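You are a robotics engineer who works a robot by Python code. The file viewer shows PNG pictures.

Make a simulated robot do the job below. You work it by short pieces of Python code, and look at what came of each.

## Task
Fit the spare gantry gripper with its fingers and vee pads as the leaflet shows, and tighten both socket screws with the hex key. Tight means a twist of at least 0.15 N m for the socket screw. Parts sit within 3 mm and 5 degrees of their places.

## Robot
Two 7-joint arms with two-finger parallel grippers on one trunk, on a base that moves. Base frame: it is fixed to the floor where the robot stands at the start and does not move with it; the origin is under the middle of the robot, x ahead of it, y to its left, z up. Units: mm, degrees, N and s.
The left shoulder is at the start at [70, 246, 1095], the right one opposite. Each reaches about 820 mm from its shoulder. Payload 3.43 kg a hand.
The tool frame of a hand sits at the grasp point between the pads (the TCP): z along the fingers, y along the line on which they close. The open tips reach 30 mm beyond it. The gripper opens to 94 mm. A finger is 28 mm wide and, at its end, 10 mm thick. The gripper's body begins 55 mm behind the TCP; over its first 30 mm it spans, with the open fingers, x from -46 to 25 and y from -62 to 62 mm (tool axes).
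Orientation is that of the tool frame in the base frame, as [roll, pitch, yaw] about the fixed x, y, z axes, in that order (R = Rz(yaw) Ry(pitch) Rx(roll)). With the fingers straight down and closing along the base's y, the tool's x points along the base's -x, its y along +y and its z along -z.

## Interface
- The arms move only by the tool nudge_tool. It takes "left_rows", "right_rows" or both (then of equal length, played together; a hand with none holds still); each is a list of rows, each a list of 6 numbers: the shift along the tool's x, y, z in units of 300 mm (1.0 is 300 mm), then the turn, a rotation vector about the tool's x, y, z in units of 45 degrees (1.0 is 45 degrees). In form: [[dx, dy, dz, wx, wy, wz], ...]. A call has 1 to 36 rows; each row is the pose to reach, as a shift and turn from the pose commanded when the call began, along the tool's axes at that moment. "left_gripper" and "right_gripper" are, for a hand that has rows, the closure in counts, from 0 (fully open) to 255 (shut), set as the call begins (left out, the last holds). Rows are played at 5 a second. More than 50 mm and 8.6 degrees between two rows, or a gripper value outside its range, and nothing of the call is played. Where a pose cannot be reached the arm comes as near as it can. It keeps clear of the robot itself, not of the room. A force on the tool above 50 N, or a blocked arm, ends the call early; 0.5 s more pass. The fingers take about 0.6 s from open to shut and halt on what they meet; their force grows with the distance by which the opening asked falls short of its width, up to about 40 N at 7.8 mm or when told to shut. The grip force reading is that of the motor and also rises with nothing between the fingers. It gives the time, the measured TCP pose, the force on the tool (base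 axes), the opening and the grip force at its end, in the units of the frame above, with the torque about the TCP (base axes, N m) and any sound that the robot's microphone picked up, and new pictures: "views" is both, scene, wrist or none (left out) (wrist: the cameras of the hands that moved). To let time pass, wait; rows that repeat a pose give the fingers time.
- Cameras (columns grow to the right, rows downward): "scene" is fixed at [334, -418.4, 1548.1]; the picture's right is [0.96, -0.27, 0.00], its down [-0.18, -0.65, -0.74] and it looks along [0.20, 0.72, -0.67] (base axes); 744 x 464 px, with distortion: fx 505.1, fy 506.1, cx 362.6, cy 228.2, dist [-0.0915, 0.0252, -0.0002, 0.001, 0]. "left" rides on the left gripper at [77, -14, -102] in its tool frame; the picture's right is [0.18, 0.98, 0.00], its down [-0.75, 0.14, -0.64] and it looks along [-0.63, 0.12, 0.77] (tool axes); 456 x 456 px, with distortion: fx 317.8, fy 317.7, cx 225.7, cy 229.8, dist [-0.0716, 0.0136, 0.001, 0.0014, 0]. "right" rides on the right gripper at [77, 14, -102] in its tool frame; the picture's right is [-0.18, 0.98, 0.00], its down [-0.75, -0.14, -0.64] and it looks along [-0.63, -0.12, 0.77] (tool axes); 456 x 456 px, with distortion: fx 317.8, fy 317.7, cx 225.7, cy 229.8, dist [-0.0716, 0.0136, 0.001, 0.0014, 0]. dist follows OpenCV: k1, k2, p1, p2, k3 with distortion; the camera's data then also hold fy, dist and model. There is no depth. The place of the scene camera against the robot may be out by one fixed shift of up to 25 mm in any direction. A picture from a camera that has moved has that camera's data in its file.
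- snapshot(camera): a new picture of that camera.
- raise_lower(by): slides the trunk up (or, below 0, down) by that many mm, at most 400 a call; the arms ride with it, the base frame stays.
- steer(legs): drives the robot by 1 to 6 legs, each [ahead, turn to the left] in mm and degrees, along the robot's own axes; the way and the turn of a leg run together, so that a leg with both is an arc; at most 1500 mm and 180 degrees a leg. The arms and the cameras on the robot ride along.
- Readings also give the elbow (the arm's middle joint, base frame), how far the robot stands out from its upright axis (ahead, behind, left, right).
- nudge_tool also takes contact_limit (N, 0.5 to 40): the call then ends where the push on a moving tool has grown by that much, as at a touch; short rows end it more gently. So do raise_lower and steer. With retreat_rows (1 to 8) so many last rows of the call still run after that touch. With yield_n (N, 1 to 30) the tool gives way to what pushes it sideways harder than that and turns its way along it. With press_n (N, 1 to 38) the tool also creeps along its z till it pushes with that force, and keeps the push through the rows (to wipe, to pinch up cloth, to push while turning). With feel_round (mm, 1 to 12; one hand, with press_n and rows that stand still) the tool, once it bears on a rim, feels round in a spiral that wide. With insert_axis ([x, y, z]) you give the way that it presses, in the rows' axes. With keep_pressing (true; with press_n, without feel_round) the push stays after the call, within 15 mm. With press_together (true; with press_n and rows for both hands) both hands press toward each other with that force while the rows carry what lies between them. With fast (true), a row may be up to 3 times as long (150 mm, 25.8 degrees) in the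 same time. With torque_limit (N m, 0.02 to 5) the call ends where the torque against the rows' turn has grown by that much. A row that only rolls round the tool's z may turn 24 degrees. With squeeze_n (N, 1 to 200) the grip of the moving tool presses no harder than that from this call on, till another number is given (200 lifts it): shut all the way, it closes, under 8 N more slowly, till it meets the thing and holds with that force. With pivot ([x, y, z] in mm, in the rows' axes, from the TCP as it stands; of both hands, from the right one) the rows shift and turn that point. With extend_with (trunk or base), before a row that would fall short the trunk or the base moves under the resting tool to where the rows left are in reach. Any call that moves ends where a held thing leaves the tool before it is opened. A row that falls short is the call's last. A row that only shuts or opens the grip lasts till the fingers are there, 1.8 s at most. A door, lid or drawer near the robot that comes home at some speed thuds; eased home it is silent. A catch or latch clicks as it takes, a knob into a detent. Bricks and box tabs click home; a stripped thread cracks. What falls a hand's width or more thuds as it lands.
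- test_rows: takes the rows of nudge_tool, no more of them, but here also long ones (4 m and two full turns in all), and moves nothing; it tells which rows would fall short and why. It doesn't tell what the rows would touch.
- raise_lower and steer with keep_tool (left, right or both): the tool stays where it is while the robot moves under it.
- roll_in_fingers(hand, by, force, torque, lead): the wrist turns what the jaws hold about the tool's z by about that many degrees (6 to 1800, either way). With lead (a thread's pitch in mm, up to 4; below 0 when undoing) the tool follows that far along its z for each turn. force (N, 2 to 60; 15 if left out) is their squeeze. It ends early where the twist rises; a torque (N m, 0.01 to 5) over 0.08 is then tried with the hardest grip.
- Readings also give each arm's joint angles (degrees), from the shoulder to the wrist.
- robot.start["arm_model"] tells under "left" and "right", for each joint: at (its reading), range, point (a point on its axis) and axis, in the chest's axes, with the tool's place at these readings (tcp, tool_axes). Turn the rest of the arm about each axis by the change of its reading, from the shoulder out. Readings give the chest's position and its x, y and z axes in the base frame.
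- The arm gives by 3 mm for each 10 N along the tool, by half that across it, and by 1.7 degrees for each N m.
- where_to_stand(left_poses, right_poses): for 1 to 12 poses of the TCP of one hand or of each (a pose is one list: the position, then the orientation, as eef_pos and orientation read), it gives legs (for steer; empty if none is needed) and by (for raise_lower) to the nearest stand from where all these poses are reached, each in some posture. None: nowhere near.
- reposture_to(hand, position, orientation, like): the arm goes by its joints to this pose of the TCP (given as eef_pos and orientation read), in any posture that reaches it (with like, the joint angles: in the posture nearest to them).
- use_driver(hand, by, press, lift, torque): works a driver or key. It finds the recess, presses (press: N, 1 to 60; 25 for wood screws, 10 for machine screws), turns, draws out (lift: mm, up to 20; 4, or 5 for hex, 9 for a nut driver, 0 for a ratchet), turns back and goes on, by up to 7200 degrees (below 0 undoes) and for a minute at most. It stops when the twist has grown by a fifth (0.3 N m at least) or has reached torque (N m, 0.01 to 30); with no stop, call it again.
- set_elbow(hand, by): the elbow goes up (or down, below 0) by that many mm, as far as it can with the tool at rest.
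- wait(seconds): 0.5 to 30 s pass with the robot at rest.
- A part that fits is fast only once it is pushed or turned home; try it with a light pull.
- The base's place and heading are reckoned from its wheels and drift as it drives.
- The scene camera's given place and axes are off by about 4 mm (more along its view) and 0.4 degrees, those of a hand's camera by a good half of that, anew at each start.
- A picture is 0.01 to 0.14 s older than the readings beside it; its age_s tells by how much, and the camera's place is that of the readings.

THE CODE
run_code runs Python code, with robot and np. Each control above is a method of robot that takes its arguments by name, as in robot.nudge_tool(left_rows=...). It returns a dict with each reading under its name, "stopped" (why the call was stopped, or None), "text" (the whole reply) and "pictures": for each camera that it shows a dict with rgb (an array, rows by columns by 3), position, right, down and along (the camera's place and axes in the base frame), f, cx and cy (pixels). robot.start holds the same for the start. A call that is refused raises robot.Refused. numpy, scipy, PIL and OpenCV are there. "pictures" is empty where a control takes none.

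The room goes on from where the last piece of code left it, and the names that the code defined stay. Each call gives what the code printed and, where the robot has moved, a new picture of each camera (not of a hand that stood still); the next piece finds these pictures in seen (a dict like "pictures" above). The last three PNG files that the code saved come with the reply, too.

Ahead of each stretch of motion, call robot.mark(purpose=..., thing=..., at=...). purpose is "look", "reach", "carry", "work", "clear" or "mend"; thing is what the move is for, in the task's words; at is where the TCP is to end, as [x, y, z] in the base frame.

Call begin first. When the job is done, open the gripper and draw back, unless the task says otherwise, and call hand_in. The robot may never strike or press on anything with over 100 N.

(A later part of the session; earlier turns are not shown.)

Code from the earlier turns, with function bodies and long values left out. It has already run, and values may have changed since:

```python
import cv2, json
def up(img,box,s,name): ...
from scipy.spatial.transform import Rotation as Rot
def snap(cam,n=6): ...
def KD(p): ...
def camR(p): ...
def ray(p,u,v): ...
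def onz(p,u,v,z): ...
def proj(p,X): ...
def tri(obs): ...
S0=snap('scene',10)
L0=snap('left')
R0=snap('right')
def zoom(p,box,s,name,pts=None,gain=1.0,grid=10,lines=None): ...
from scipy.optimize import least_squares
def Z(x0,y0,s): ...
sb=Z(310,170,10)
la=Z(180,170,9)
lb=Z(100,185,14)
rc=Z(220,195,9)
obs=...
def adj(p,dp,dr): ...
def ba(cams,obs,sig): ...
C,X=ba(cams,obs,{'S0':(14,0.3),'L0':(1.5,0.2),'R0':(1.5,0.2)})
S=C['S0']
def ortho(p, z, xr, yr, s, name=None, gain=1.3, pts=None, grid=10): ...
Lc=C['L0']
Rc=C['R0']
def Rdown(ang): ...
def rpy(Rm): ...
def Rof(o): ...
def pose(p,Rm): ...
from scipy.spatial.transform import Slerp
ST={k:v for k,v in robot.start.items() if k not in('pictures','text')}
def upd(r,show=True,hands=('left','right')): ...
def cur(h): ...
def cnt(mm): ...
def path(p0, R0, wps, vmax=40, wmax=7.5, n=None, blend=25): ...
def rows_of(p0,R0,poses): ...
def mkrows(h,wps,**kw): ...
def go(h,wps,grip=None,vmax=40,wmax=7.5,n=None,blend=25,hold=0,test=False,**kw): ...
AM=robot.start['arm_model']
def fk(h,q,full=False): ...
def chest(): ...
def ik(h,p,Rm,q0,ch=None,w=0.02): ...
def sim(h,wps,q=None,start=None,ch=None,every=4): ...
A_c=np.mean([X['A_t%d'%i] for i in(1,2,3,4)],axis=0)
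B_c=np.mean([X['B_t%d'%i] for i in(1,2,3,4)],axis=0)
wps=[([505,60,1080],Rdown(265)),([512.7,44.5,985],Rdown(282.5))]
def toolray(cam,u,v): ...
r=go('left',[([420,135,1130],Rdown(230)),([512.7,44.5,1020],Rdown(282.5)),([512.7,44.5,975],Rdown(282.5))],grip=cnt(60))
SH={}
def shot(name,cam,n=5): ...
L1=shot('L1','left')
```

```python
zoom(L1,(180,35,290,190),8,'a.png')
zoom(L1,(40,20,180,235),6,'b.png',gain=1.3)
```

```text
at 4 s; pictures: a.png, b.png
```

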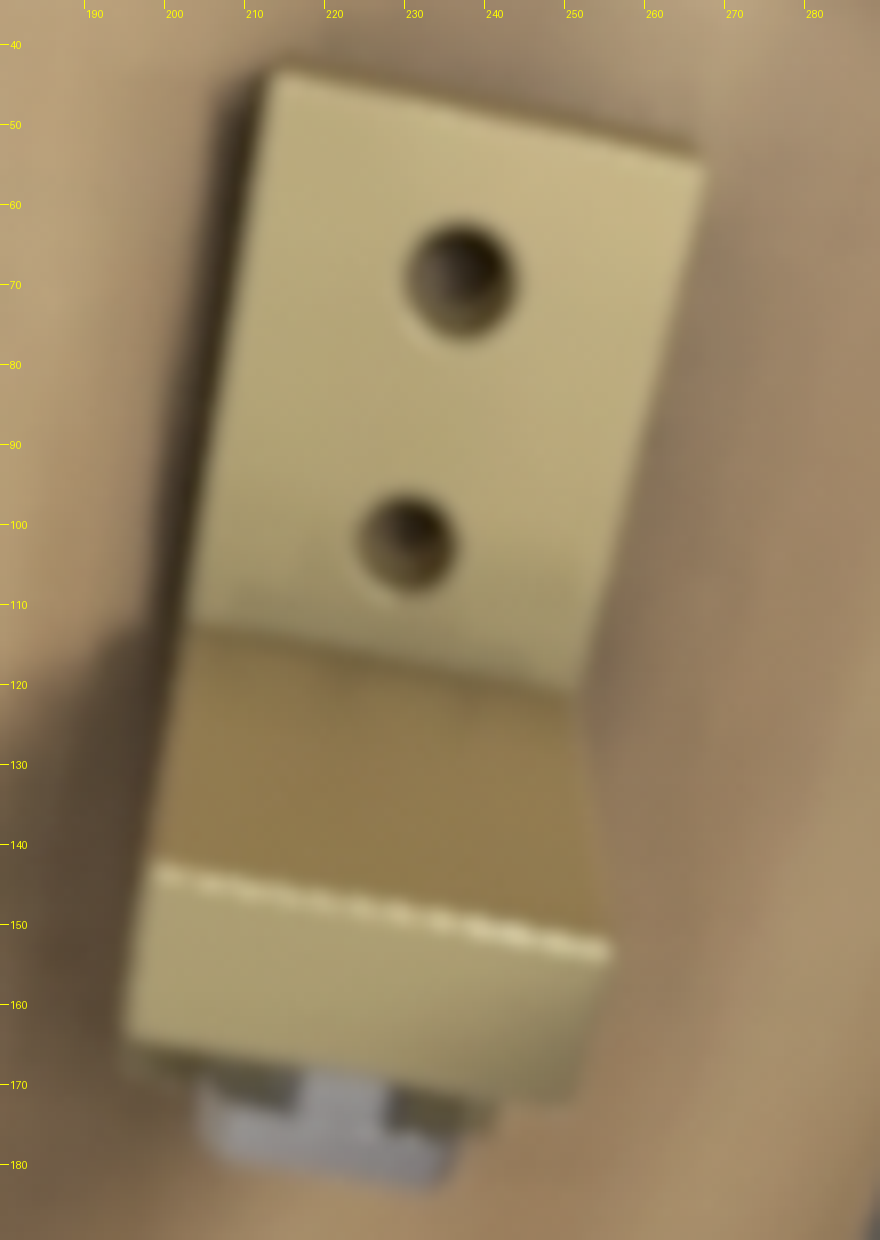

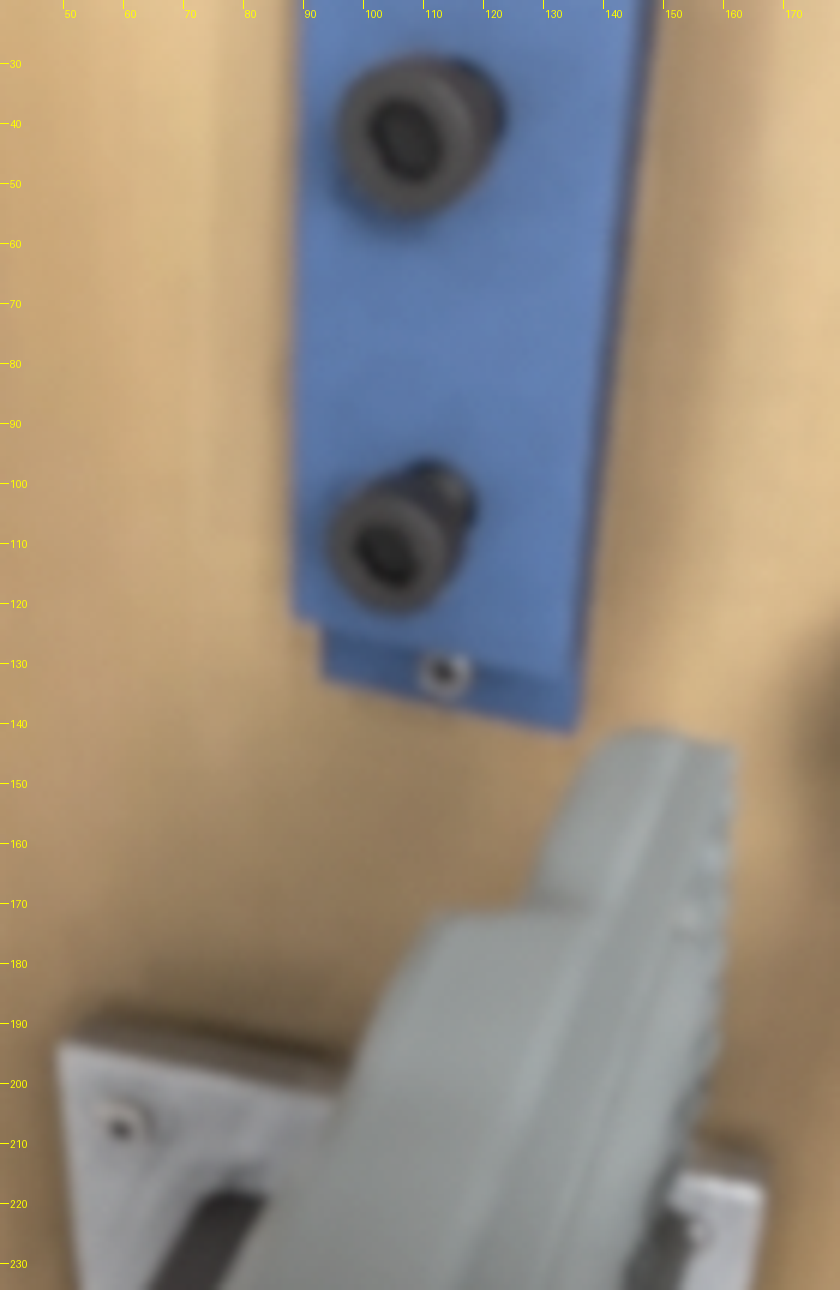

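```python
for nm,p,h in(('L0',L0,'left'),('R0',R0,'right')):
    p['tcp']=np.array(robot.start[h+'_eef_pos']);p['Rt']=Rof(robot.start[h+'_orientation']);p['cam']=h;SH[nm]=p
S0['cam']='scene';SH['S0']=S0
def add(n,c,uv): obs.setdefault(n,[]); obs[n]=[o for o in obs[n] if o[0]!=c]+[(c,uv)]
za=Z(180,35,8); zb=Z(40,20,6)
for n,uv in dict(A_out=za(461,280),A_in=za(408,543),A_t1=za(573,1105),A_t2=za(616,948),A_t3=za(150,870),A_t4=za(120,1040),A_b1=za(710,165),A_b2=za(270,68),
   scr2=zb(405,138),scr1=zb(386,552),ps=zb(690,1230),pc=zb(766,1190),ps2=zb(121,1126),pc2=zb(56,1043),hold_s2=zb(445,672)).items(): add(n,'L1',uv)
add('ps2','S0',sb(1068,967));add('pc2','S0',sb(1132,993));add('hold_s2','L0',lb(806,722));add('hold_s2','R0',rc(1157,535))
MT={'left':np.zeros(6),'right':np.zeros(6),'scene':np.zeros(6)}
def cal(p,m=None,e=None):
    m=MT[p['cam']] if m is None else m
    if p['cam']=='scene': return adj(p,m[:3],m[3:])
    q=adj(p,p['Rt']@m[:3],p['Rt']@m[3:])
    if e is not None: q=adj(q,e[:3],e[3:])
    return q
def ba2(obs,verbose=None,extra=None):
    names=[n for n in obs if len(obs[n])>1]; cn=sorted({c for n in names for c,_ in obs[n]})
    X0=np.array([tri([(cal(SH[c]),*uv) for c,uv in obs[n]])[0] for n in names])
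    mk=['left','right','scene']; hc=[c for c in cn if SH[c]['cam']!='scene']; o=18+6*len(hc)
    by={c:([i for i,n in enumerate(names) for cc,uv in obs[n] if cc==c],np.array([uv for n in names for cc,uv in obs[n] if cc==c])) for c in cn}
    def unpack(x):
        M={k:x[6*i:6*i+6] for i,k in enumerate(mk)}; E={c:x[18+6*i:24+6*i] for i,c in enumerate(hc)}
        return M,E,{c:cal(SH[c],M[SH[c]['cam']],E.get(c)) for c in cn},x[o:].reshape(-1,3)
    def res(x):
        M,E,Cc,XX=unpack(x); r=[]
        for k in mk: r+=[M[k][:3]/(14 if k=='scene' else 1.5),M[k][3:]/(0.3 if k=='scene' else 0.2)]
        for c in hc: r+=[E[c][:3]/0.25,E[c][3:]/0.06]
        for c in cn:
            d=(proj(Cc[c],XX[by[c][0]])-by[c][1]).ravel()/0.4; r.append(np.sign(d)*np.sqrt(2*(np.sqrt(1+d*d)-1)))
        if extra: r.append(np.array(extra(dict(zip(names,XX)),M)))
        return np.concatenate(r)
    s=least_squares(res,np.r_[np.concatenate([MT[k] for k in mk]),np.zeros(6*len(hc)),X0.ravel()],max_nfev=40)
    M,E,Cc,XX=unpack(s.x)
    for k in mk: MT[k]=M[k].copy(); print(k,M[k].round(2))
    for c in hc: print(' ',c,E[c].round(2))
    for n,Xn in zip(names,XX):
        if verbose is None or verbose(n): print(n,Xn.round(1),[(c,(proj(Cc[c],Xn)[0]-uv).round(1).tolist()) for c,uv in obs[n]])
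    return Cc,dict(zip(names,XX))
C,X=ba2(obs)
```

```text
left [ 0.66  0.34  0.59 -0.06 -0.09 -0.15]
right [ 0.22  0.51 -0.69 -0.01 -0.05 -0.03]
scene [ 7.78 -5.77 -9.67 -0.13 -0.07 -0.23]
  L0 [ 0.    0.01 -0.02  0.    0.    0.02]
  L1 [ 0.   -0.02  0.    0.01  0.01 -0.01]
  R0 [-0.01  0.01  0.02  0.   -0.    0.  ]
A_out [519.1  12.7 863.4] [('S0', [0.2, -0.1]), ('R0', [0.1, -0.1]), ('L1', [0.1, -0.0])]
A_in [514.7  32.8 863.8] [('S0', [0.2, -0.3]), ('R0', [-0.1, 0.0]), ('L0', [0.8, 0.0]), ('L1', [0.2, -0.1])]
A_t1 [493.8  51.4 912.1] [('S0', [-0.3, 0.0]), ('R0', [-0.2, -0.3]), ('L0', [-0.1, 0.6]), ('L1', [-0.1, 0.0])]
A_t2 [496.8  38.6 913. ] [('S0', [-0.1, 0.3]), ('R0', [-0.0, -0.1]), ('L0', [-0.2, 0.1]), ('L1', [-0.1, 0.1])]
A_t3 [528.7  45.1 914.5] [('S0', [0.1, -0.3]), ('R0', [0.3, 0.7]), ('L0', [0.4, -0.6]), ('L1', [0.2, -0.2])]
A_t4 [526.2  59.  912.8] [('S0', [-0.1, -0.8]), ('R0', [0.3, -0.0]), ('L0', [-0.8, -0.5]), ('L1', [-0.1, -0.1])]
A_b1 [505.   -2.2 862.3] [('S0', [-0.1, -0.1]), ('R0', [0.0, -0.1]), ('L1', [-0.0, -0.1])]
A_b2 [538.3   4.8 862.7] [('S0', [0.2, -0.7]), ('R0', [-0.5, -0.3]), ('L1', [0.0, 0.0])]
B_t1 [474.5 -46.1 912.5] [('S0', [-0.1, 0.2]), ('R0', [0.1, 0.1])]
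B_t2 [487.5 -47.4 911.9] [('S0', [0.1, -0.2]), ('R0', [-0.1, -0.1])]
B_t3 [482.6 -79.8 912.8] [('S0', [-0.1, 0.1]), ('R0', [0.1, 0.1])]
B_t4 [470.5 -77.9 912.1] [('S0', [-0.1, 0.2]), ('R0', [0.1, 0.1])]
B_l1 [450.2 -74.9 882. ] [('S0', [0.1, -0.1]), ('R0', [-0.1, -0.1])]
hold_s [594.9  -1.2 857.4] [('S0', [-0.2, 0.1]), ('R0', [-0.2, 0.1]), ('L0', [0.3, 0.3])]
hold_c [582.5  -7.5 850.9] [('S0', [0.0, -0.1]), ('R0', [-0.0, -0.0])]
scr1 [587.   62.6 882.5] [('S0', [0.2, 0.5]), ('L0', [-0.0, 0.2]), ('L1', [0.0, 0.1])]
scr2 [592.6  23.5 882.5] [('S0', [0.0, 0.3]), ('L0', [-0.1, 0.1]), ('L1', [-0.0, 0.1])]
h1 [570.4 181.1 931.7] [('S0', [0.0, -0.0]), ('L0', [-0.0, -0.0])]
h2 [544.9 358.7 931.5] [('S0', [0.1, -0.2]), ('L0', [-0.1, -0.1])]
d1 [567.4 202.  934.2] [('S0', [0.0, -0.1]), ('L0', [-0.0, -0.1])]
d2 [547.9 338.5 934.1] [('S0', [0.1, -0.2]), ('L0', [-0.1, -0.2])]
ps [533.5 155.4 861.9] [('S0', [0.1, 0.6]), ('L0', [-0.3, -1.2]), ('L1', [-0.3, 0.4])]
pc [525.4 143.8 861.7] [('S0', [-0.2, 0.1]), ('L0', [-0.2, -0.2]), ('L1', [-0.2, 0.1])]
b1 [526.1 194.7 887.8] [('S0', [-0.2, 0.3]), ('L0', [0.1, 0.4])]
b2 [506.5 333.6 886.7] [('S0', [-0.1, 0.2]), ('L0', [0.1, 0.2])]
j1a [547.2 224.2 927.3] [('S0', [-0.1, 0.2]), ('L0', [0.1, 0.2])]
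j1b [553.9 166.8 930. ] [('S0', [-0.0, 0.0]), ('L0', [0.0, 0.0])]
j2a [533.7 312.2 929.8] [('S0', [-0.1, 0.3]), ('L0', [0.1, 0.3])]
P1a [435.9 203.3 882.8] [('S0', [-0.2, 0.3]), ('L0', [0.1, 0.3])]
P1b [468.3 199.8 883.4] [('S0', [0.1, -0.1]), ('L0', [-0.0, -0.1])]
P1c [472.1 223.8 882.2] [('S0', [0.3, -0.6]), ('L0', [-0.1, -0.6])]
P1d [439.4 229.7 880.4] [('S0', [0.1, -0.1]), ('L0', [-0.0, -0.1])]
P1e [436.3 205.3 852. ] [('S0', [0.1, -0.1]), ('L0', [-0.0, -0.1])]
ps2 [614.  170.8 859.4] [('L1', [0.1, -0.1]), ('S0', [0.1, -0.3])]
pc2 [636.8 189.9 824.9] [('L1', [-0.0, 0.1]), ('S0', [0.0, 0.2])]
hold_s2 [583.3  86.2 857.2] [('L1', [0.2, -0.2]), ('L0', [0.7, 0.5]), ('R0', [0.2, 0.2])]
at 4 s; pictures: none, as the robot has not moved
```

```python
del obs['pc2'],obs['ps2']
r=go('left',[([512.0,45.6,919],Rdown(282.1))],vmax=25)
L2=shot('L2','left')
def shut(h,g=255,n=1,**kw): return upd(robot.nudge_tool(**{h+'_rows':[[0]*6]*n,h+'_gripper':g},**kw),hands=(h,))
zoom(L2,(100,0,380,280),4,'a.png',grid=20,pts=proj(cal(L2),[X[k] for k in X if k[0]=='A']))
```

```text
t 5.6 stopped: None
  left [509.4, 46.0, 919.3] [179.8, 0.1, -77.6] F [0.3, -0.2, 1.3] T [0.01, -0.04, 0.02] open 60.0 grip 0.1
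   q [102.9, 23.1, 76.4, 90.0, 72.1, 98.3, -43.0] elbow [341.0, 332.1, 1150.5]
  out [569.0, 272.0, 404.0, 448.0] chest [-0.1, 0.3, 1095.5] {}
at 6 s; pictures: scene, left, a.png
```

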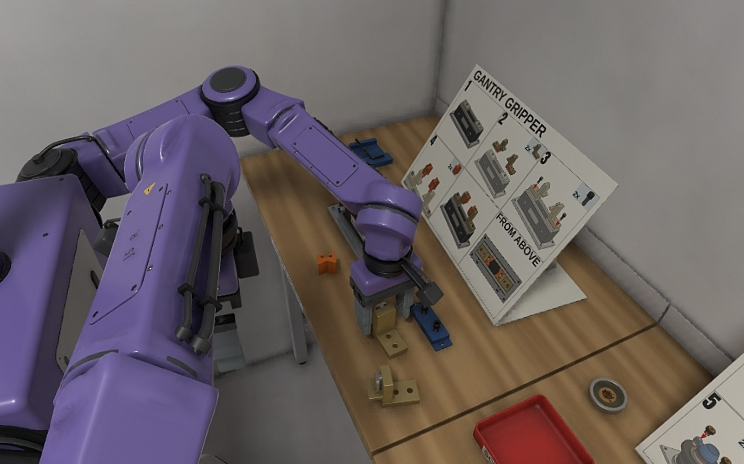

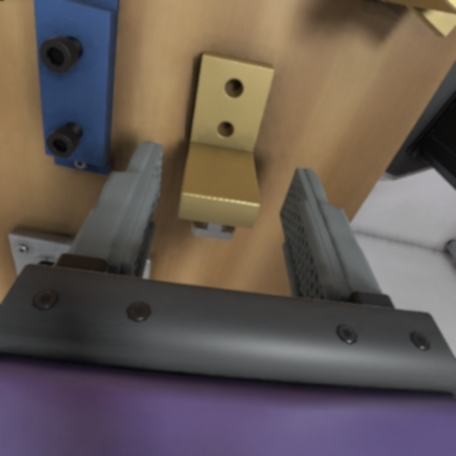

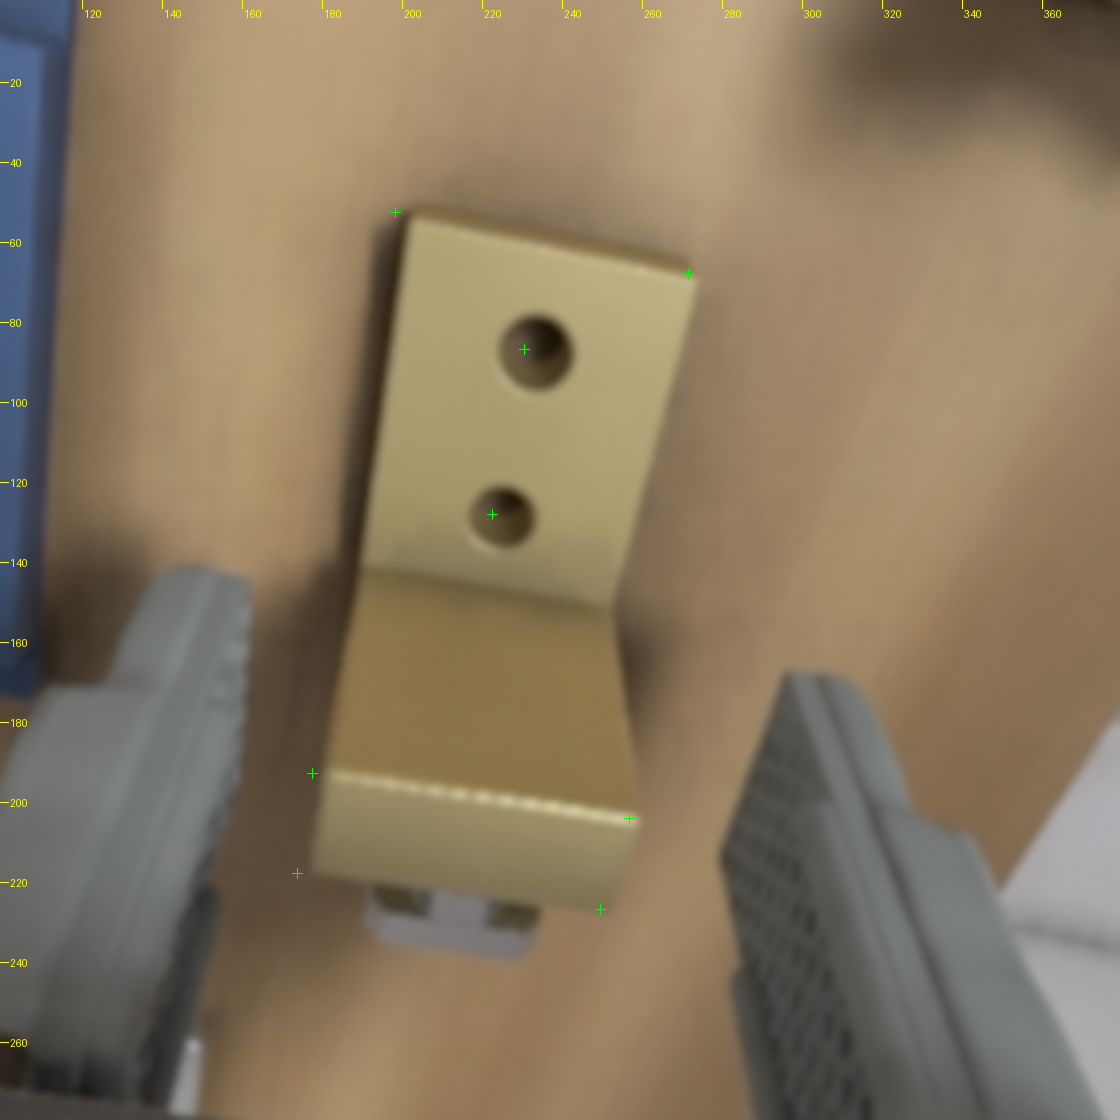

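```python
s=robot.snapshot(camera='left'); print(s['text']); print(s.keys())
for p in (L0,L1,L2): print(p['position'],(p['Rt'].T@(p['position']-p['tcp'])).round(2),(p['Rt'].T@p['along']).round(4),(p['Rt'].T@p['right']).round(4))
r=shut('left')
L3=shot('L3','left')
zoom(L3,(150,40,300,250),6,'a.png',grid=10)
```

```text
taken
dict_keys(['stopped', 'text', 'taken', 'pictures'])
[ 173.   138.9 1306.9] [  77.5   -13.09 -102.19] [-0.6327  0.1139  0.766 ] [0.182  0.9833 0.004 ]
[ 543.2  -27.7 1076.5] [  76.2   -12.58 -100.99] [-0.6308  0.1162  0.7672] [0.1853 0.9827 0.0035]
[ 539.3  -25.5 1020.4] [  76.08  -13.5  -101.28] [-0.6304  0.1195  0.767 ] [ 0.1849  0.9827 -0.0012]
t 6.7 stopped: None
  left [508.9, 46.2, 919.4] [179.9, 0.1, -77.6] F [-0.3, 0.1, 0.1] T [0.06, -0.03, -0.02] open 32.8 grip 40.4
   q [103.0, 23.1, 76.3, 90.2, 72.1, 98.3, -42.9] elbow [341.0, 332.1, 1150.5]
  out [568.0, 272.0, 404.0, 448.0] chest [-0.3, 0.4, 1095.5] {}
at 7 s; pictures: scene, left, a.png
```

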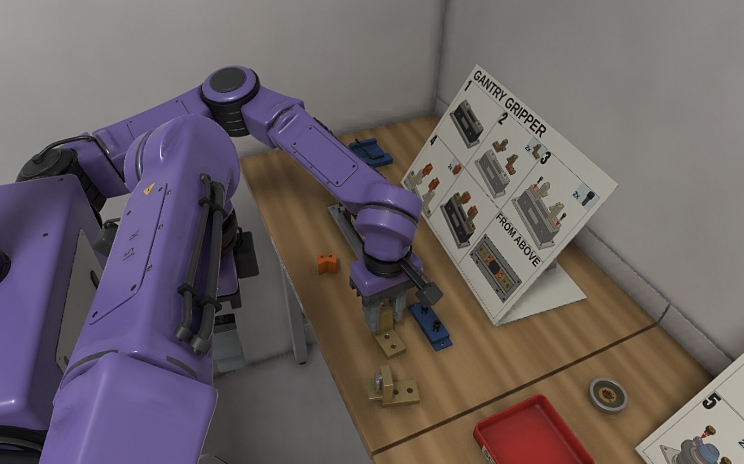

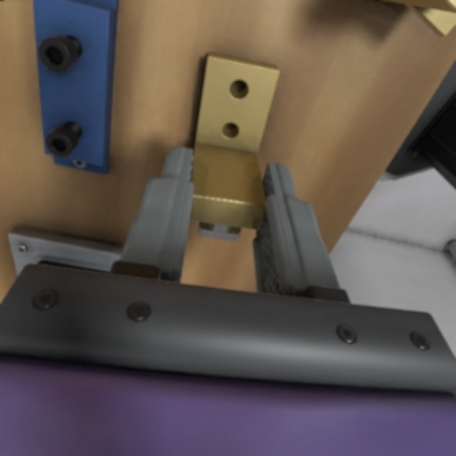

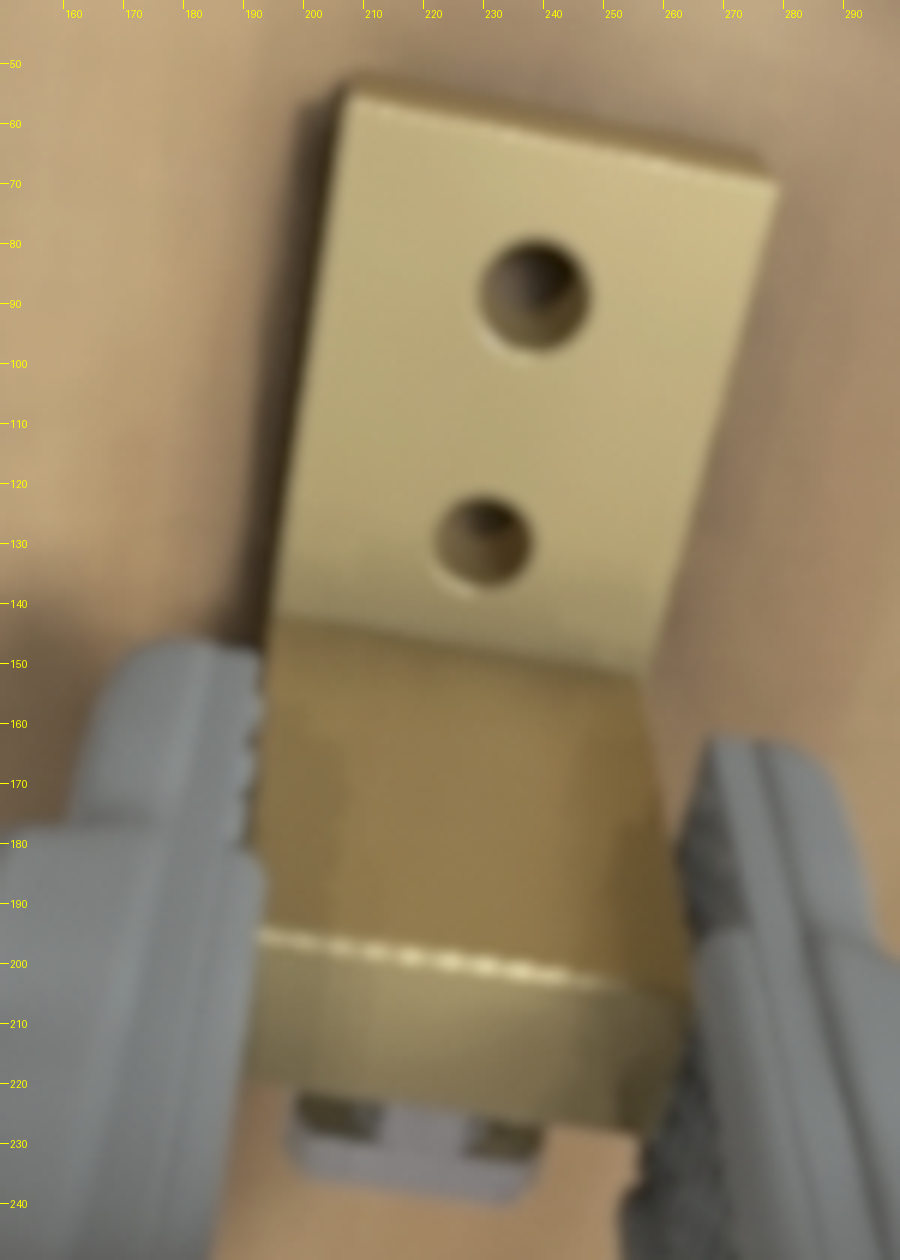

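```python
robot.mark(purpose='carry',thing='first finger',at=[565.5,215,998])
r=go('left',[([509,48,1000],Rdown(282.1)),([526,203,1020],Rdown(278.2))],vmax=35,blend=35,hold=1)
L4=shot('L4','left')
zoom(L4,(100,20,300,250),6,'a.png',grid=10,pts=proj(cal(L4),[X[k] for k in('h1','d1','j1a','j1b')]))
```

```text
t 9.0 stopped: None
  left [529.0, 202.0, 1018.5] [179.7, -0.1, -81.8] F [0.2, 0.1, -1.5] T [0.02, 0.01, 0.04] open 32.8 grip 39.9
   q [118.5, 43.2, 70.8, 92.6, 75.0, 110.1, -71.4] elbow [279.1, 422.7, 1199.3]
  out [583.0, 272.0, 500.0, 448.0] chest [0.1, 0.5, 1095.5] {}
at 9 s; pictures: scene, left, a.png
```

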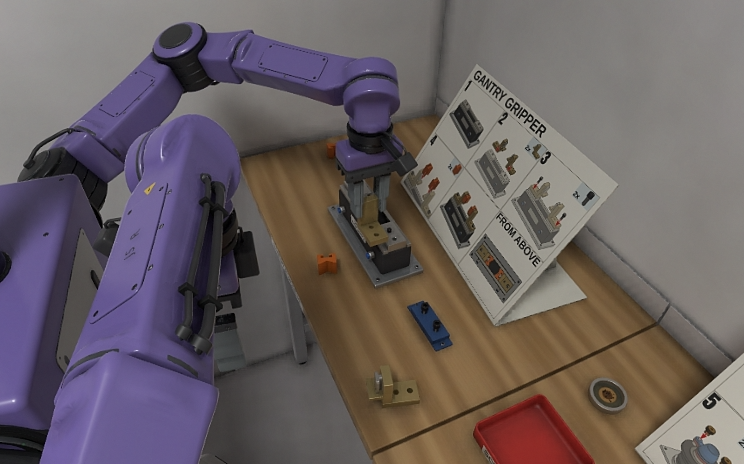

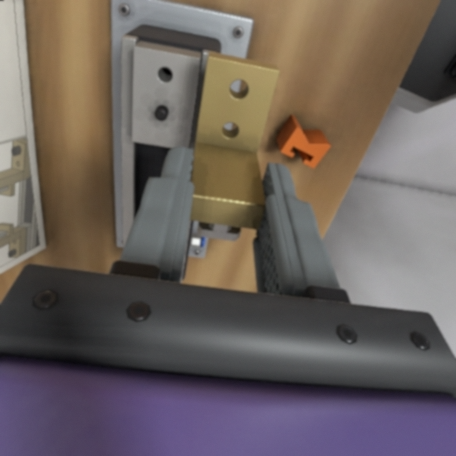

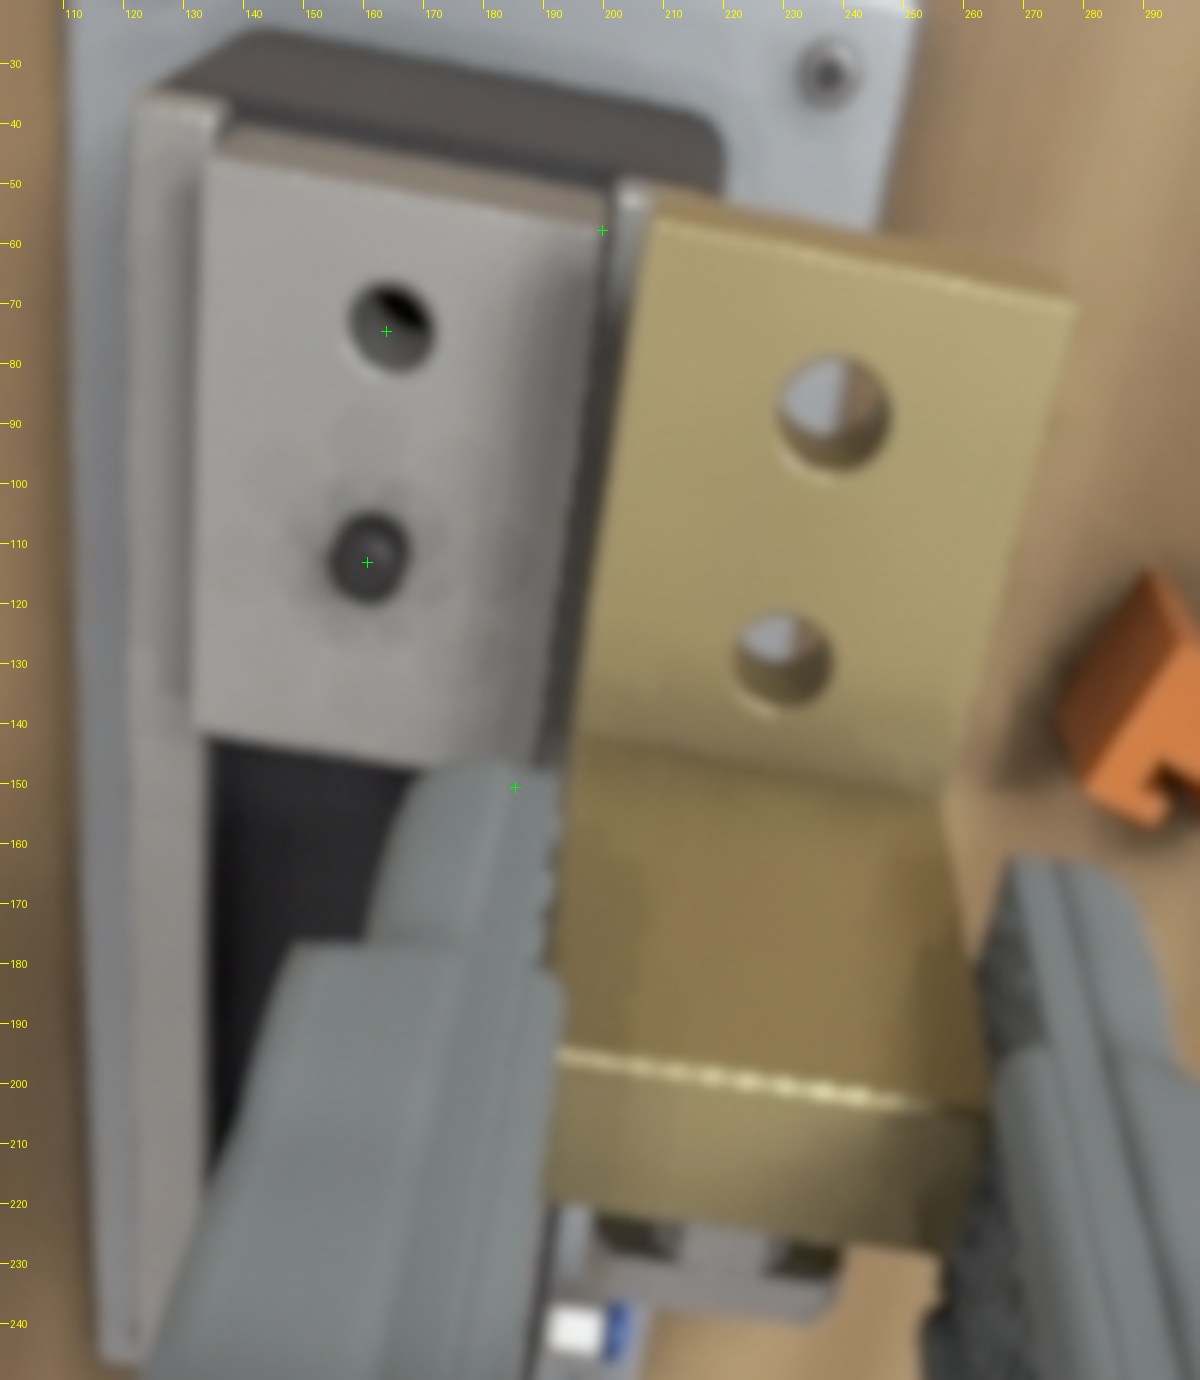

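```python
def blob(p,u,v,r=12,dark=True,frac=0.5):
    g=p['rgb'].astype(float).mean(2); s=4
    x0,y0=int(u-r),int(v-r); w=g[y0:y0+2*r+1,x0:x0+2*r+1]; w=cv2.resize(w,None,fx=s,fy=s,interpolation=cv2.INTER_CUBIC)
    if not dark: w=-w
    bg=np.median(np.r_[w[0],w[-1],w[:,0],w[:,-1]]); c=w[r*s-6:r*s+7,r*s-6:r*s+7].mean()
    m=(w<bg-(bg-c)*frac).astype(np.uint8); n,lab=cv2.connectedComponents(m); m=(lab==lab[r*s,r*s]).astype(np.uint8)
    ct=max(cv2.findContours(m,cv2.RETR_EXTERNAL,cv2.CHAIN_APPROX_NONE)[0],key=len); (a,b),ax,an=cv2.fitEllipse(cv2.convexHull(ct) if len(cv2.convexHull(ct))>8 else ct)
    return (x0+(a+0.5)/s-0.5,y0+(b+0.5)/s-0.5),np.round(np.array(ax)/s,1)
z4=Z(100,20,6); z2=Z(100,0,4)
print(blob(L4,164,74),blob(L4,161,112),blob(L3,238,88,14,frac=0.3),blob(L3,230,130,12,frac=0.3))
for n,uv in dict(h1=z4(392,327),j1b=z4(604,231),ps=z4(828,74),j1c=z4(207,157),j1d=z4(192,732)).items(): add(n,'L4',uv)
add('j1c','S0',sb(962,712)); add('j1d','S0',sb(803,517)); add('j1c','L0',la(172,945)); add('j1d','L0',la(478,945))
for n,uv in dict(A_out=z2(536,352),A_in=z2(502,517),A_t1=z2(616,912),A_t2=z2(641,820),A_t3=z2(327,771),A_t4=z2(312,873),A_b1=z2(698,278),A_b2=z2(410,215)).items(): add(n,'L2',uv)
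zoom(L2,(30,25,110,180),8,'a.png',gain=1.4)
zoom(L4,(265,105,340,175),12,'b.png')
zoom(L4,(105,0,260,45),8,'c.png')
for k in ('L0','L1','L2','L3','L4'):
    p=SH[k];print(k,(p['Rt'].T@(p['position']-p['tcp'])).round(2),(p['Rt'].T@p['along']).round(4),(p['Rt'].T@p['right']).round(4))
```

```text
((165.0441074371338, 73.89583587646484), array([13.4, 15.7])) ((160.89038944244385, 112.50984764099121), array([14.8, 16.5])) ((238.8699197769165, 88.68955612182617), array([19.1, 19.8])) ((230.49077892303467, 130.01455116271973), array([16.2, 17.4]))
L0 [  77.5   -13.09 -102.19] [-0.6327  0.1139  0.766 ] [0.182  0.9833 0.004 ]
L1 [  76.2   -12.58 -100.99] [-0.6308  0.1162  0.7672] [0.1853 0.9827 0.0035]
L2 [  76.08  -13.5  -101.28] [-0.6304  0.1195  0.767 ] [ 0.1849  0.9827 -0.0012]
L3 [  77.71  -13.21 -101.26] [-0.6303  0.1179  0.7673] [ 0.1837  0.983  -0.0001]
L4 [  76.69  -13.7  -101.34] [-0.632   0.1181  0.7659] [ 0.1832  0.9831 -0.0004]
at 9 s; pictures: a.png, b.png, c.png
```

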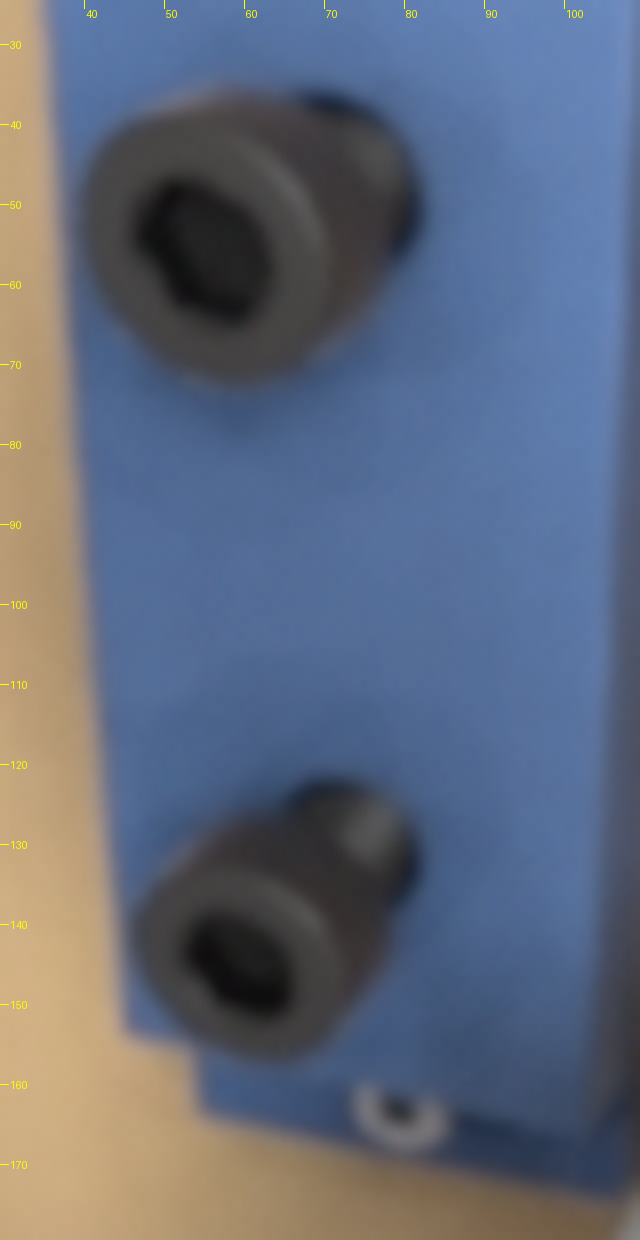

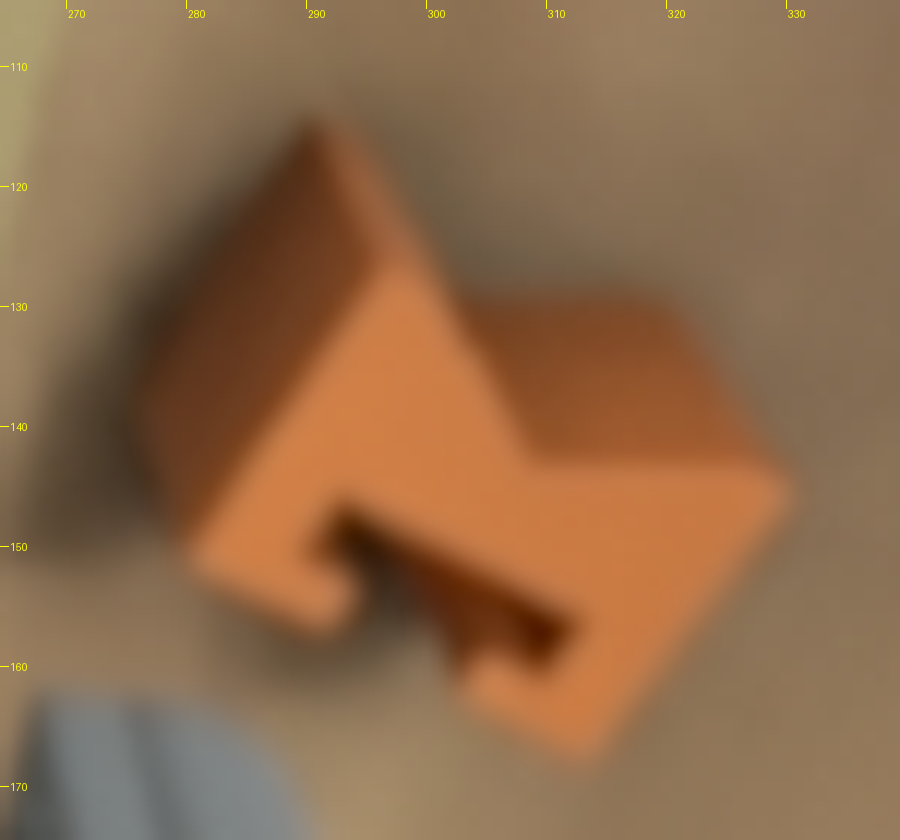

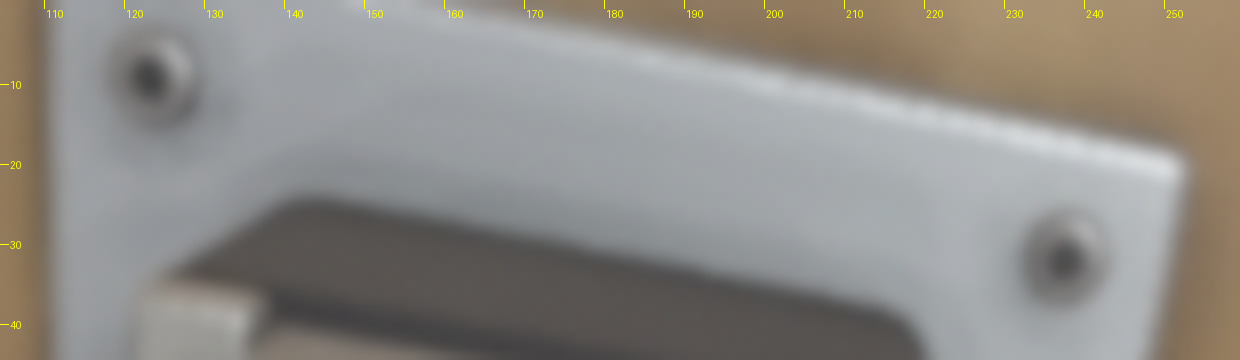

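```python
NOM={}
for h,sg in(('left',-1),('right',1)):
    al=np.array([-0.6307,-sg*0.118,0.767]);al/=np.linalg.norm(al); rt=np.cross(al,[0,0,1.]);rt/=np.linalg.norm(rt); dn=np.cross(al,rt)
    NOM[h]=(np.array([76.8,sg*13.7,-101.6]),np.c_[rt,dn,al])
print(NOM['left'][1].T.round(3))
def fuse(p):
    if p['cam']=='scene' or p.get('fused'): return p
    t,Rn=NOM[p['cam']]; Rc=camR(p).T
    Rt=Rot.from_matrix([p['Rt'],Rc@Rn.T]).mean().as_matrix()
    pos=(np.array(p['position'])+p['tcp']+Rt@t)/2
    p['Rt']=Rt;p['position']=pos;p['tcp']=pos-Rt@t;p['right'],p['down'],p['along']=(Rt@Rn).T;p['fused']=True
    return p
for p in SH.values(): fuse(p)
def shot(name,cam,n=5):
    p=snap(cam,n)
    if cam!='scene': p['tcp'],p['Rt']=cur(cam)
    p['cam']=cam; SH[name]=fuse(p); return p
def toolcam(p):
    q=dict(p);t,Rn=NOM[p['cam']];q['position']=t;q['right'],q['down'],q['along']=Rn.T;q['Rt']=np.eye(3);q['tcp']=np.zeros(3);return cal(q)
za=Z(30,25,8);zb=Z(265,105,12);zc=Z(105,0,8)
add('scr2','L2',za(206,251));add('scr1','L2',za(241,964));add('hold_s2','L2',za(401,1110))
add('P1b','L4',zb(385,250));add('P1c','L4',zb(185,565));add('P1d','L4',zb(590,775));add('P1a','L4',zb(800,482))
add('ps2','L4',zc(150,78));add('ps2','L1',Z(40,20,6)(121,1126));add('ps2','S0',sb(1068,967));add('pc','L4',zc(1180,168))
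import inspect
src=None
def ba2(obs,verbose=None,extra=None,sp=0.4,sr=0.08):
    names=[n for n in obs if len(obs[n])>1]; cn=sorted({c for n in names for c,_ in obs[n]})
    X0=np.array([tri([(cal(SH[c]),*uv) for c,uv in obs[n]])[0] for n in names])
    mk=['left','right','scene']; hc=[c for c in cn if SH[c]['cam']!='scene']; o=18+6*len(hc)
    by={c:([i for i,n in enumerate(names) for cc,uv in obs[n] if cc==c],np.array([uv for n in names for cc,uv in obs[n] if cc==c])) for c in cn}
    def unpack(x):
        M={k:x[6*i:6*i+6] for i,k in enumerate(mk)}; E={c:x[18+6*i:24+6*i] for i,c in enumerate(hc)}
        return M,E,{c:cal(SH[c],M[SH[c]['cam']],E.get(c)) for c in cn},x[o:].reshape(-1,3)
    def res(x):
        M,E,Cc,XX=unpack(x); r=[]
        for k in mk: r+=[M[k][:3]/(14 if k=='scene' else 1.5),M[k][3:]/(0.3 if k=='scene' else 0.2)]
        for c in hc: r+=[E[c][:3]/sp,E[c][3:]/sr]
        for c in cn:
            d=(proj(Cc[c],XX[by[c][0]])-by[c][1]).ravel()/0.4; r.append(np.sign(d)*np.sqrt(2*(np.sqrt(1+d*d)-1)))
        if extra: r.append(np.array(extra(dict(zip(names,XX)),M)))
        return np.concatenate(r)
    s=least_squares(res,np.r_[np.concatenate([MT[k] for k in mk]),np.zeros(6*len(hc)),X0.ravel()],max_nfev=25)
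    M,E,Cc,XX=unpack(s.x)
    for k in mk: MT[k]=M[k].copy(); print(k,M[k].round(2))
    for c in hc: print(' ',c,E[c].round(2))
    for n,Xn in zip(names,XX):
        if verbose is None or verbose(n): print(n,Xn.round(1),[(c,(proj(Cc[c],Xn)[0]-uv).round(1).tolist()) for c,uv in obs[n]])
    return Cc,dict(zip(names,XX))
add('h1','L4',(164.9,74.0))
HY=[('left',(238.6,88.6),56.5),('left',(230.3,129.9),56.5)]  # held points that lie in the tool's mid-plane
def extra(XX,M):
    r=[]
    for h,uv,z in HY:
        q=dict(L4 if h=='left' else R0);t,Rn=NOM[h];q['position']=t;q['right'],q['down'],q['along']=Rn.T;q['Rt']=np.eye(3)
        r.append(onz(cal(q,M[h]),*uv,z)[1]/0.2)
    zs=[XX[k][2] for k in('h1','h2','j1b','j1c','j1d','j2a')]; r+=list((zs-np.mean(zs))/0.3)
    zs=[XX[k][2] for k in('A_out','A_in','A_b1','A_b2')]; r+=list((zs-np.mean(zs))/0.2)
    zs=[XX[k][2] for k in('P1a','P1b','P1c','P1d')]; r+=list((zs-np.mean(zs))/0.2)
    zs=[XX[k][2] for k in XX if k[1:3]=='_t']; r+=list((zs-np.mean(zs))/0.3)
    return r
C,X=ba2(obs,extra=extra)
T4=toolcam(L4)
for z in (55,56,57): print(z,onz(T4,238.6,88.6,z).round(2),onz(T4,230.3,129.9,z).round(2))
print(L3['tcp'],L4['tcp'],rpy(L4['Rt']))
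```

```text
[[ 0.184  0.983 -0.   ]
 [-0.754  0.141 -0.642]
 [-0.631  0.118  0.767]]
left [ 0.36 -1.09  0.96 -0.22 -0.08 -0.09]
right [ 0.28  0.81 -0.86 -0.   -0.03 -0.07]
scene [ 5.48 -5.84 -8.39 -0.2  -0.14 -0.38]
  L0 [ 0.06  0.03 -0.07  0.   -0.01  0.06]
  L1 [-0.41 -0.18 -0.1   0.01  0.04  0.03]
  L2 [ 0.52  0.02 -0.08 -0.02 -0.01 -0.06]
  L4 [-0.16  0.07  0.2   0.02  0.03 -0.01]
  R0 [-0.02  0.06  0.06  0.   -0.01  0.01]
A_out [519.4  13.  861.5] [('S0', [0.2, 0.0]), ('R0', [0.0, -0.2]), ('L1', [-0.0, -0.0]), ('L2', [0.0, 0.0])]
A_in [515.   33.5 861.5] [('S0', [0.1, -0.2]), ('R0', [0.0, -0.2]), ('L0', [0.9, -0.1]), ('L1', [-0.1, -0.1]), ('L2', [0.1, -0.1])]
A_t1 [494.   51.8 911.3] [('S0', [-0.3, -0.1]), ('R0', [-0.2, 0.0]), ('L0', [-0.3, 0.8]), ('L1', [0.5, 0.1]), ('L2', [-0.3, 0.0])]
A_t2 [497.1  39.3 911.5] [('S0', [-0.2, 0.2]), ('R0', [0.2, -0.1]), ('L0', [-0.1, 0.2]), ('L1', [-0.1, 0.1]), ('L2', [0.1, -0.1])]
A_t3 [529.2  46.2 911.6] [('S0', [0.0, -0.0]), ('R0', [0.5, -0.1]), ('L0', [1.0, -0.9]), ('L1', [0.2, -0.5]), ('L2', [-0.1, 0.0])]
A_t4 [526.7  59.6 911.3] [('S0', [-0.1, -0.8]), ('R0', [0.2, 0.0]), ('L0', [-0.7, -0.4]), ('L1', [0.2, -0.3]), ('L2', [-0.2, 0.1])]
A_b1 [505.4  -2.  861.4] [('S0', [0.0, -0.3]), ('R0', [-0.0, 0.3]), ('L1', [-0.2, -0.0]), ('L2', [0.3, 0.0])]
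A_b2 [538.6   4.8 861.4] [('S0', [0.2, -0.7]), ('R0', [-0.7, -0.1]), ('L1', [0.2, -0.1]), ('L2', [-0.1, 0.1])]
B_t1 [474.4 -46.  911.4] [('S0', [-0.1, 0.2]), ('R0', [0.1, 0.1])]
B_t2 [487.2 -47.4 911.4] [('S0', [-0.1, -0.3]), ('R0', [-0.2, 0.0])]
B_t3 [482.7 -79.7 911.5] [('S0', [0.0, 0.1]), ('R0', [0.1, -0.0])]
B_t4 [470.3 -77.9 911.4] [('S0', [-0.1, 0.1]), ('R0', [0.1, 0.2])]
B_l1 [450.  -74.9 881. ] [('S0', [0.1, -0.1]), ('R0', [-0.1, -0.1])]
hold_s [595.8  -0.7 855.2] [('S0', [-0.2, 0.1]), ('R0', [-0.2, -0.0]), ('L0', [0.3, 0.4])]
hold_c [583.2  -7.1 848.9] [('S0', [0.0, -0.1]), ('R0', [-0.1, -0.1])]
scr1 [587.9  63.3 880.7] [('S0', [0.2, 0.4]), ('L0', [0.0, 0.3]), ('L1', [0.1, 0.3]), ('L2', [-0.0, -0.1])]
scr2 [593.6  23.9 880.2] [('S0', [0.1, 0.4]), ('L0', [-0.2, 0.1]), ('L1', [-0.0, 0.1]), ('L2', [0.0, -0.0])]
h1 [571.  181.5 929.3] [('S0', [-0.1, 0.6]), ('L0', [-0.1, -0.4]), ('L4', [-0.1, 0.1])]
h2 [546.6 360.5 929.2] [('S0', [0.3, -0.0]), ('L0', [0.1, -0.3])]
d1 [568.1 202.6 933. ] [('S0', [0.0, -0.0]), ('L0', [-0.0, -0.0])]
d2 [549.  339.5 932.9] [('S0', [0.1, -0.2]), ('L0', [-0.1, -0.2])]
ps [534.  156.3 860.5] [('S0', [-0.1, 0.5]), ('L0', [-0.2, -1.1]), ('L1', [-0.3, 0.4]), ('L4', [-0.0, -0.0])]
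pc [526.5 146.3 858.6] [('S0', [-0.3, -0.1]), ('L0', [0.7, -0.3]), ('L1', [-1.2, 0.0]), ('L4', [0.2, -0.2])]
b1 [526.8 195.5 886.3] [('S0', [-0.2, 0.4]), ('L0', [0.1, 0.4])]
b2 [507.6 334.8 885.2] [('S0', [-0.1, 0.2]), ('L0', [0.1, 0.2])]
j1a [548.  224.9 926.1] [('S0', [-0.1, 0.2]), ('L0', [0.1, 0.2])]
j1b [554.5 167.3 929.1] [('S0', [-0.1, 0.0]), ('L0', [-0.0, 0.3]), ('L4', [0.0, 0.0])]
j2a [534.4 312.8 929.2] [('S0', [-0.2, 0.2]), ('L0', [0.0, 0.4])]
P1a [436.3 204.5 881. ] [('S0', [-0.3, 0.3]), ('L0', [0.4, 0.2]), ('L4', [-0.0, -0.1])]
P1b [469.9 199.8 881. ] [('S0', [0.8, 0.6]), ('L0', [-0.6, -0.1]), ('L4', [0.0, 0.6])]
P1c [473.  224.  880.9] [('S0', [0.5, -0.4]), ('L0', [-0.5, -0.5]), ('L4', [0.0, 0.2])]
P1d [438.9 229.4 881. ] [('S0', [-0.4, -0.2]), ('L0', [-0.5, -0.1]), ('L4', [-0.1, 0.0])]
P1e [436.9 206.2 850.5] [('S0', [0.1, -0.1]), ('L0', [-0.0, -0.1])]
hold_s2 [584.1  87.  855.5] [('L1', [0.1, -0.0]), ('L0', [0.7, 0.6]), ('R0', [0.1, 0.3]), ('L2', [0.1, -0.1])]
j1c [589.9 172.2 929.3] [('L4', [0.0, -0.2]), ('S0', [0.1, -0.5]), ('L0', [1.1, -0.8])]
j1d [582.4 228.1 929.1] [('L4', [0.2, 0.1]), ('S0', [1.9, -0.4]), ('L0', [-0.7, 0.2])]
ps2 [613.2 167.3 862.4] [('L4', [-0.1, -0.0]), ('L1', [0.2, -0.0]), ('S0', [0.1, -0.3])]
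55 [35.27 -0.19 55.  ] [14.5  -0.05 55.  ]
56 [35.  -0.1 56. ] [14.1   0.05 56.  ]
57 [34.73 -0.   57.  ] [13.7   0.14 57.  ]
[508.76435021  45.68869752 919.2187705 ] [ 528.98287532  202.09522134 1018.40143004] [179.67980246  -0.05620462 -81.82105364]
at 9 s; pictures: none, as the robot has not moved
```

```python
def unit(a): return np.array([np.cos(np.radians(a)),np.sin(np.radians(a)),0])
ub=unit(97.8)
H1=np.array([571.0,181.5,929.2]); D1=H1+21*ub
tA=np.array([566.5,215.6,997.0])
r=go('left',[(tA+[0,0,21],Rdown(277.8)),(tA+[0,0,11],Rdown(277.8))],vmax=15,blend=8,hold=1)
L5=shot('L5','left')
def circ(c,r,n=24): return [np.array(c)+r*unit(a) for a in np.arange(n)*360/n]
def report(p,pts):
    for n,q in pts.items(): print(n,(p['tcp']+p['Rt']@np.array(q)).round(2))
print(L5['tcp'],rpy(L5['Rt'])); report(L5,{'dowel hole bottom':[13.4,.2,67.8],'screw hole bottom':[34.5,.1,67.8]}); print(D1,H1)
zoom(L5,(160,10,310,170),8,'a.png',pts=proj(cal(L5),[X['j1b'],X['j1c'],H1,D1+[0,0,8],X['ps']]))
```

```text
t 10.7 stopped: None
  left [565.1, 215.7, 1010.3] [-179.8, -0.2, -82.3] F [0.0, 0.0, -1.5] T [0.03, 0.01, -0.01] open 32.8 grip 39.5
   q [116.1, 39.6, 69.7, 83.3, 75.3, 108.4, -77.1] elbow [292.2, 410.3, 1190.2]
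  out [617.0, 272.0, 486.0, 448.0] chest [-0.0, 0.5, 1095.5] {}
[ 565.48915346  214.93803481 1009.70208277] [-179.84768876   -0.19423781  -82.32400559]
dowel hole bottom [567.29 201.43 941.95]
screw hole bottom [570.21 180.53 942.02]
[568.14997298 202.30570465 929.2       ] [571.  181.5 929.2]
at 11 s; pictures: scene, left, a.png
```

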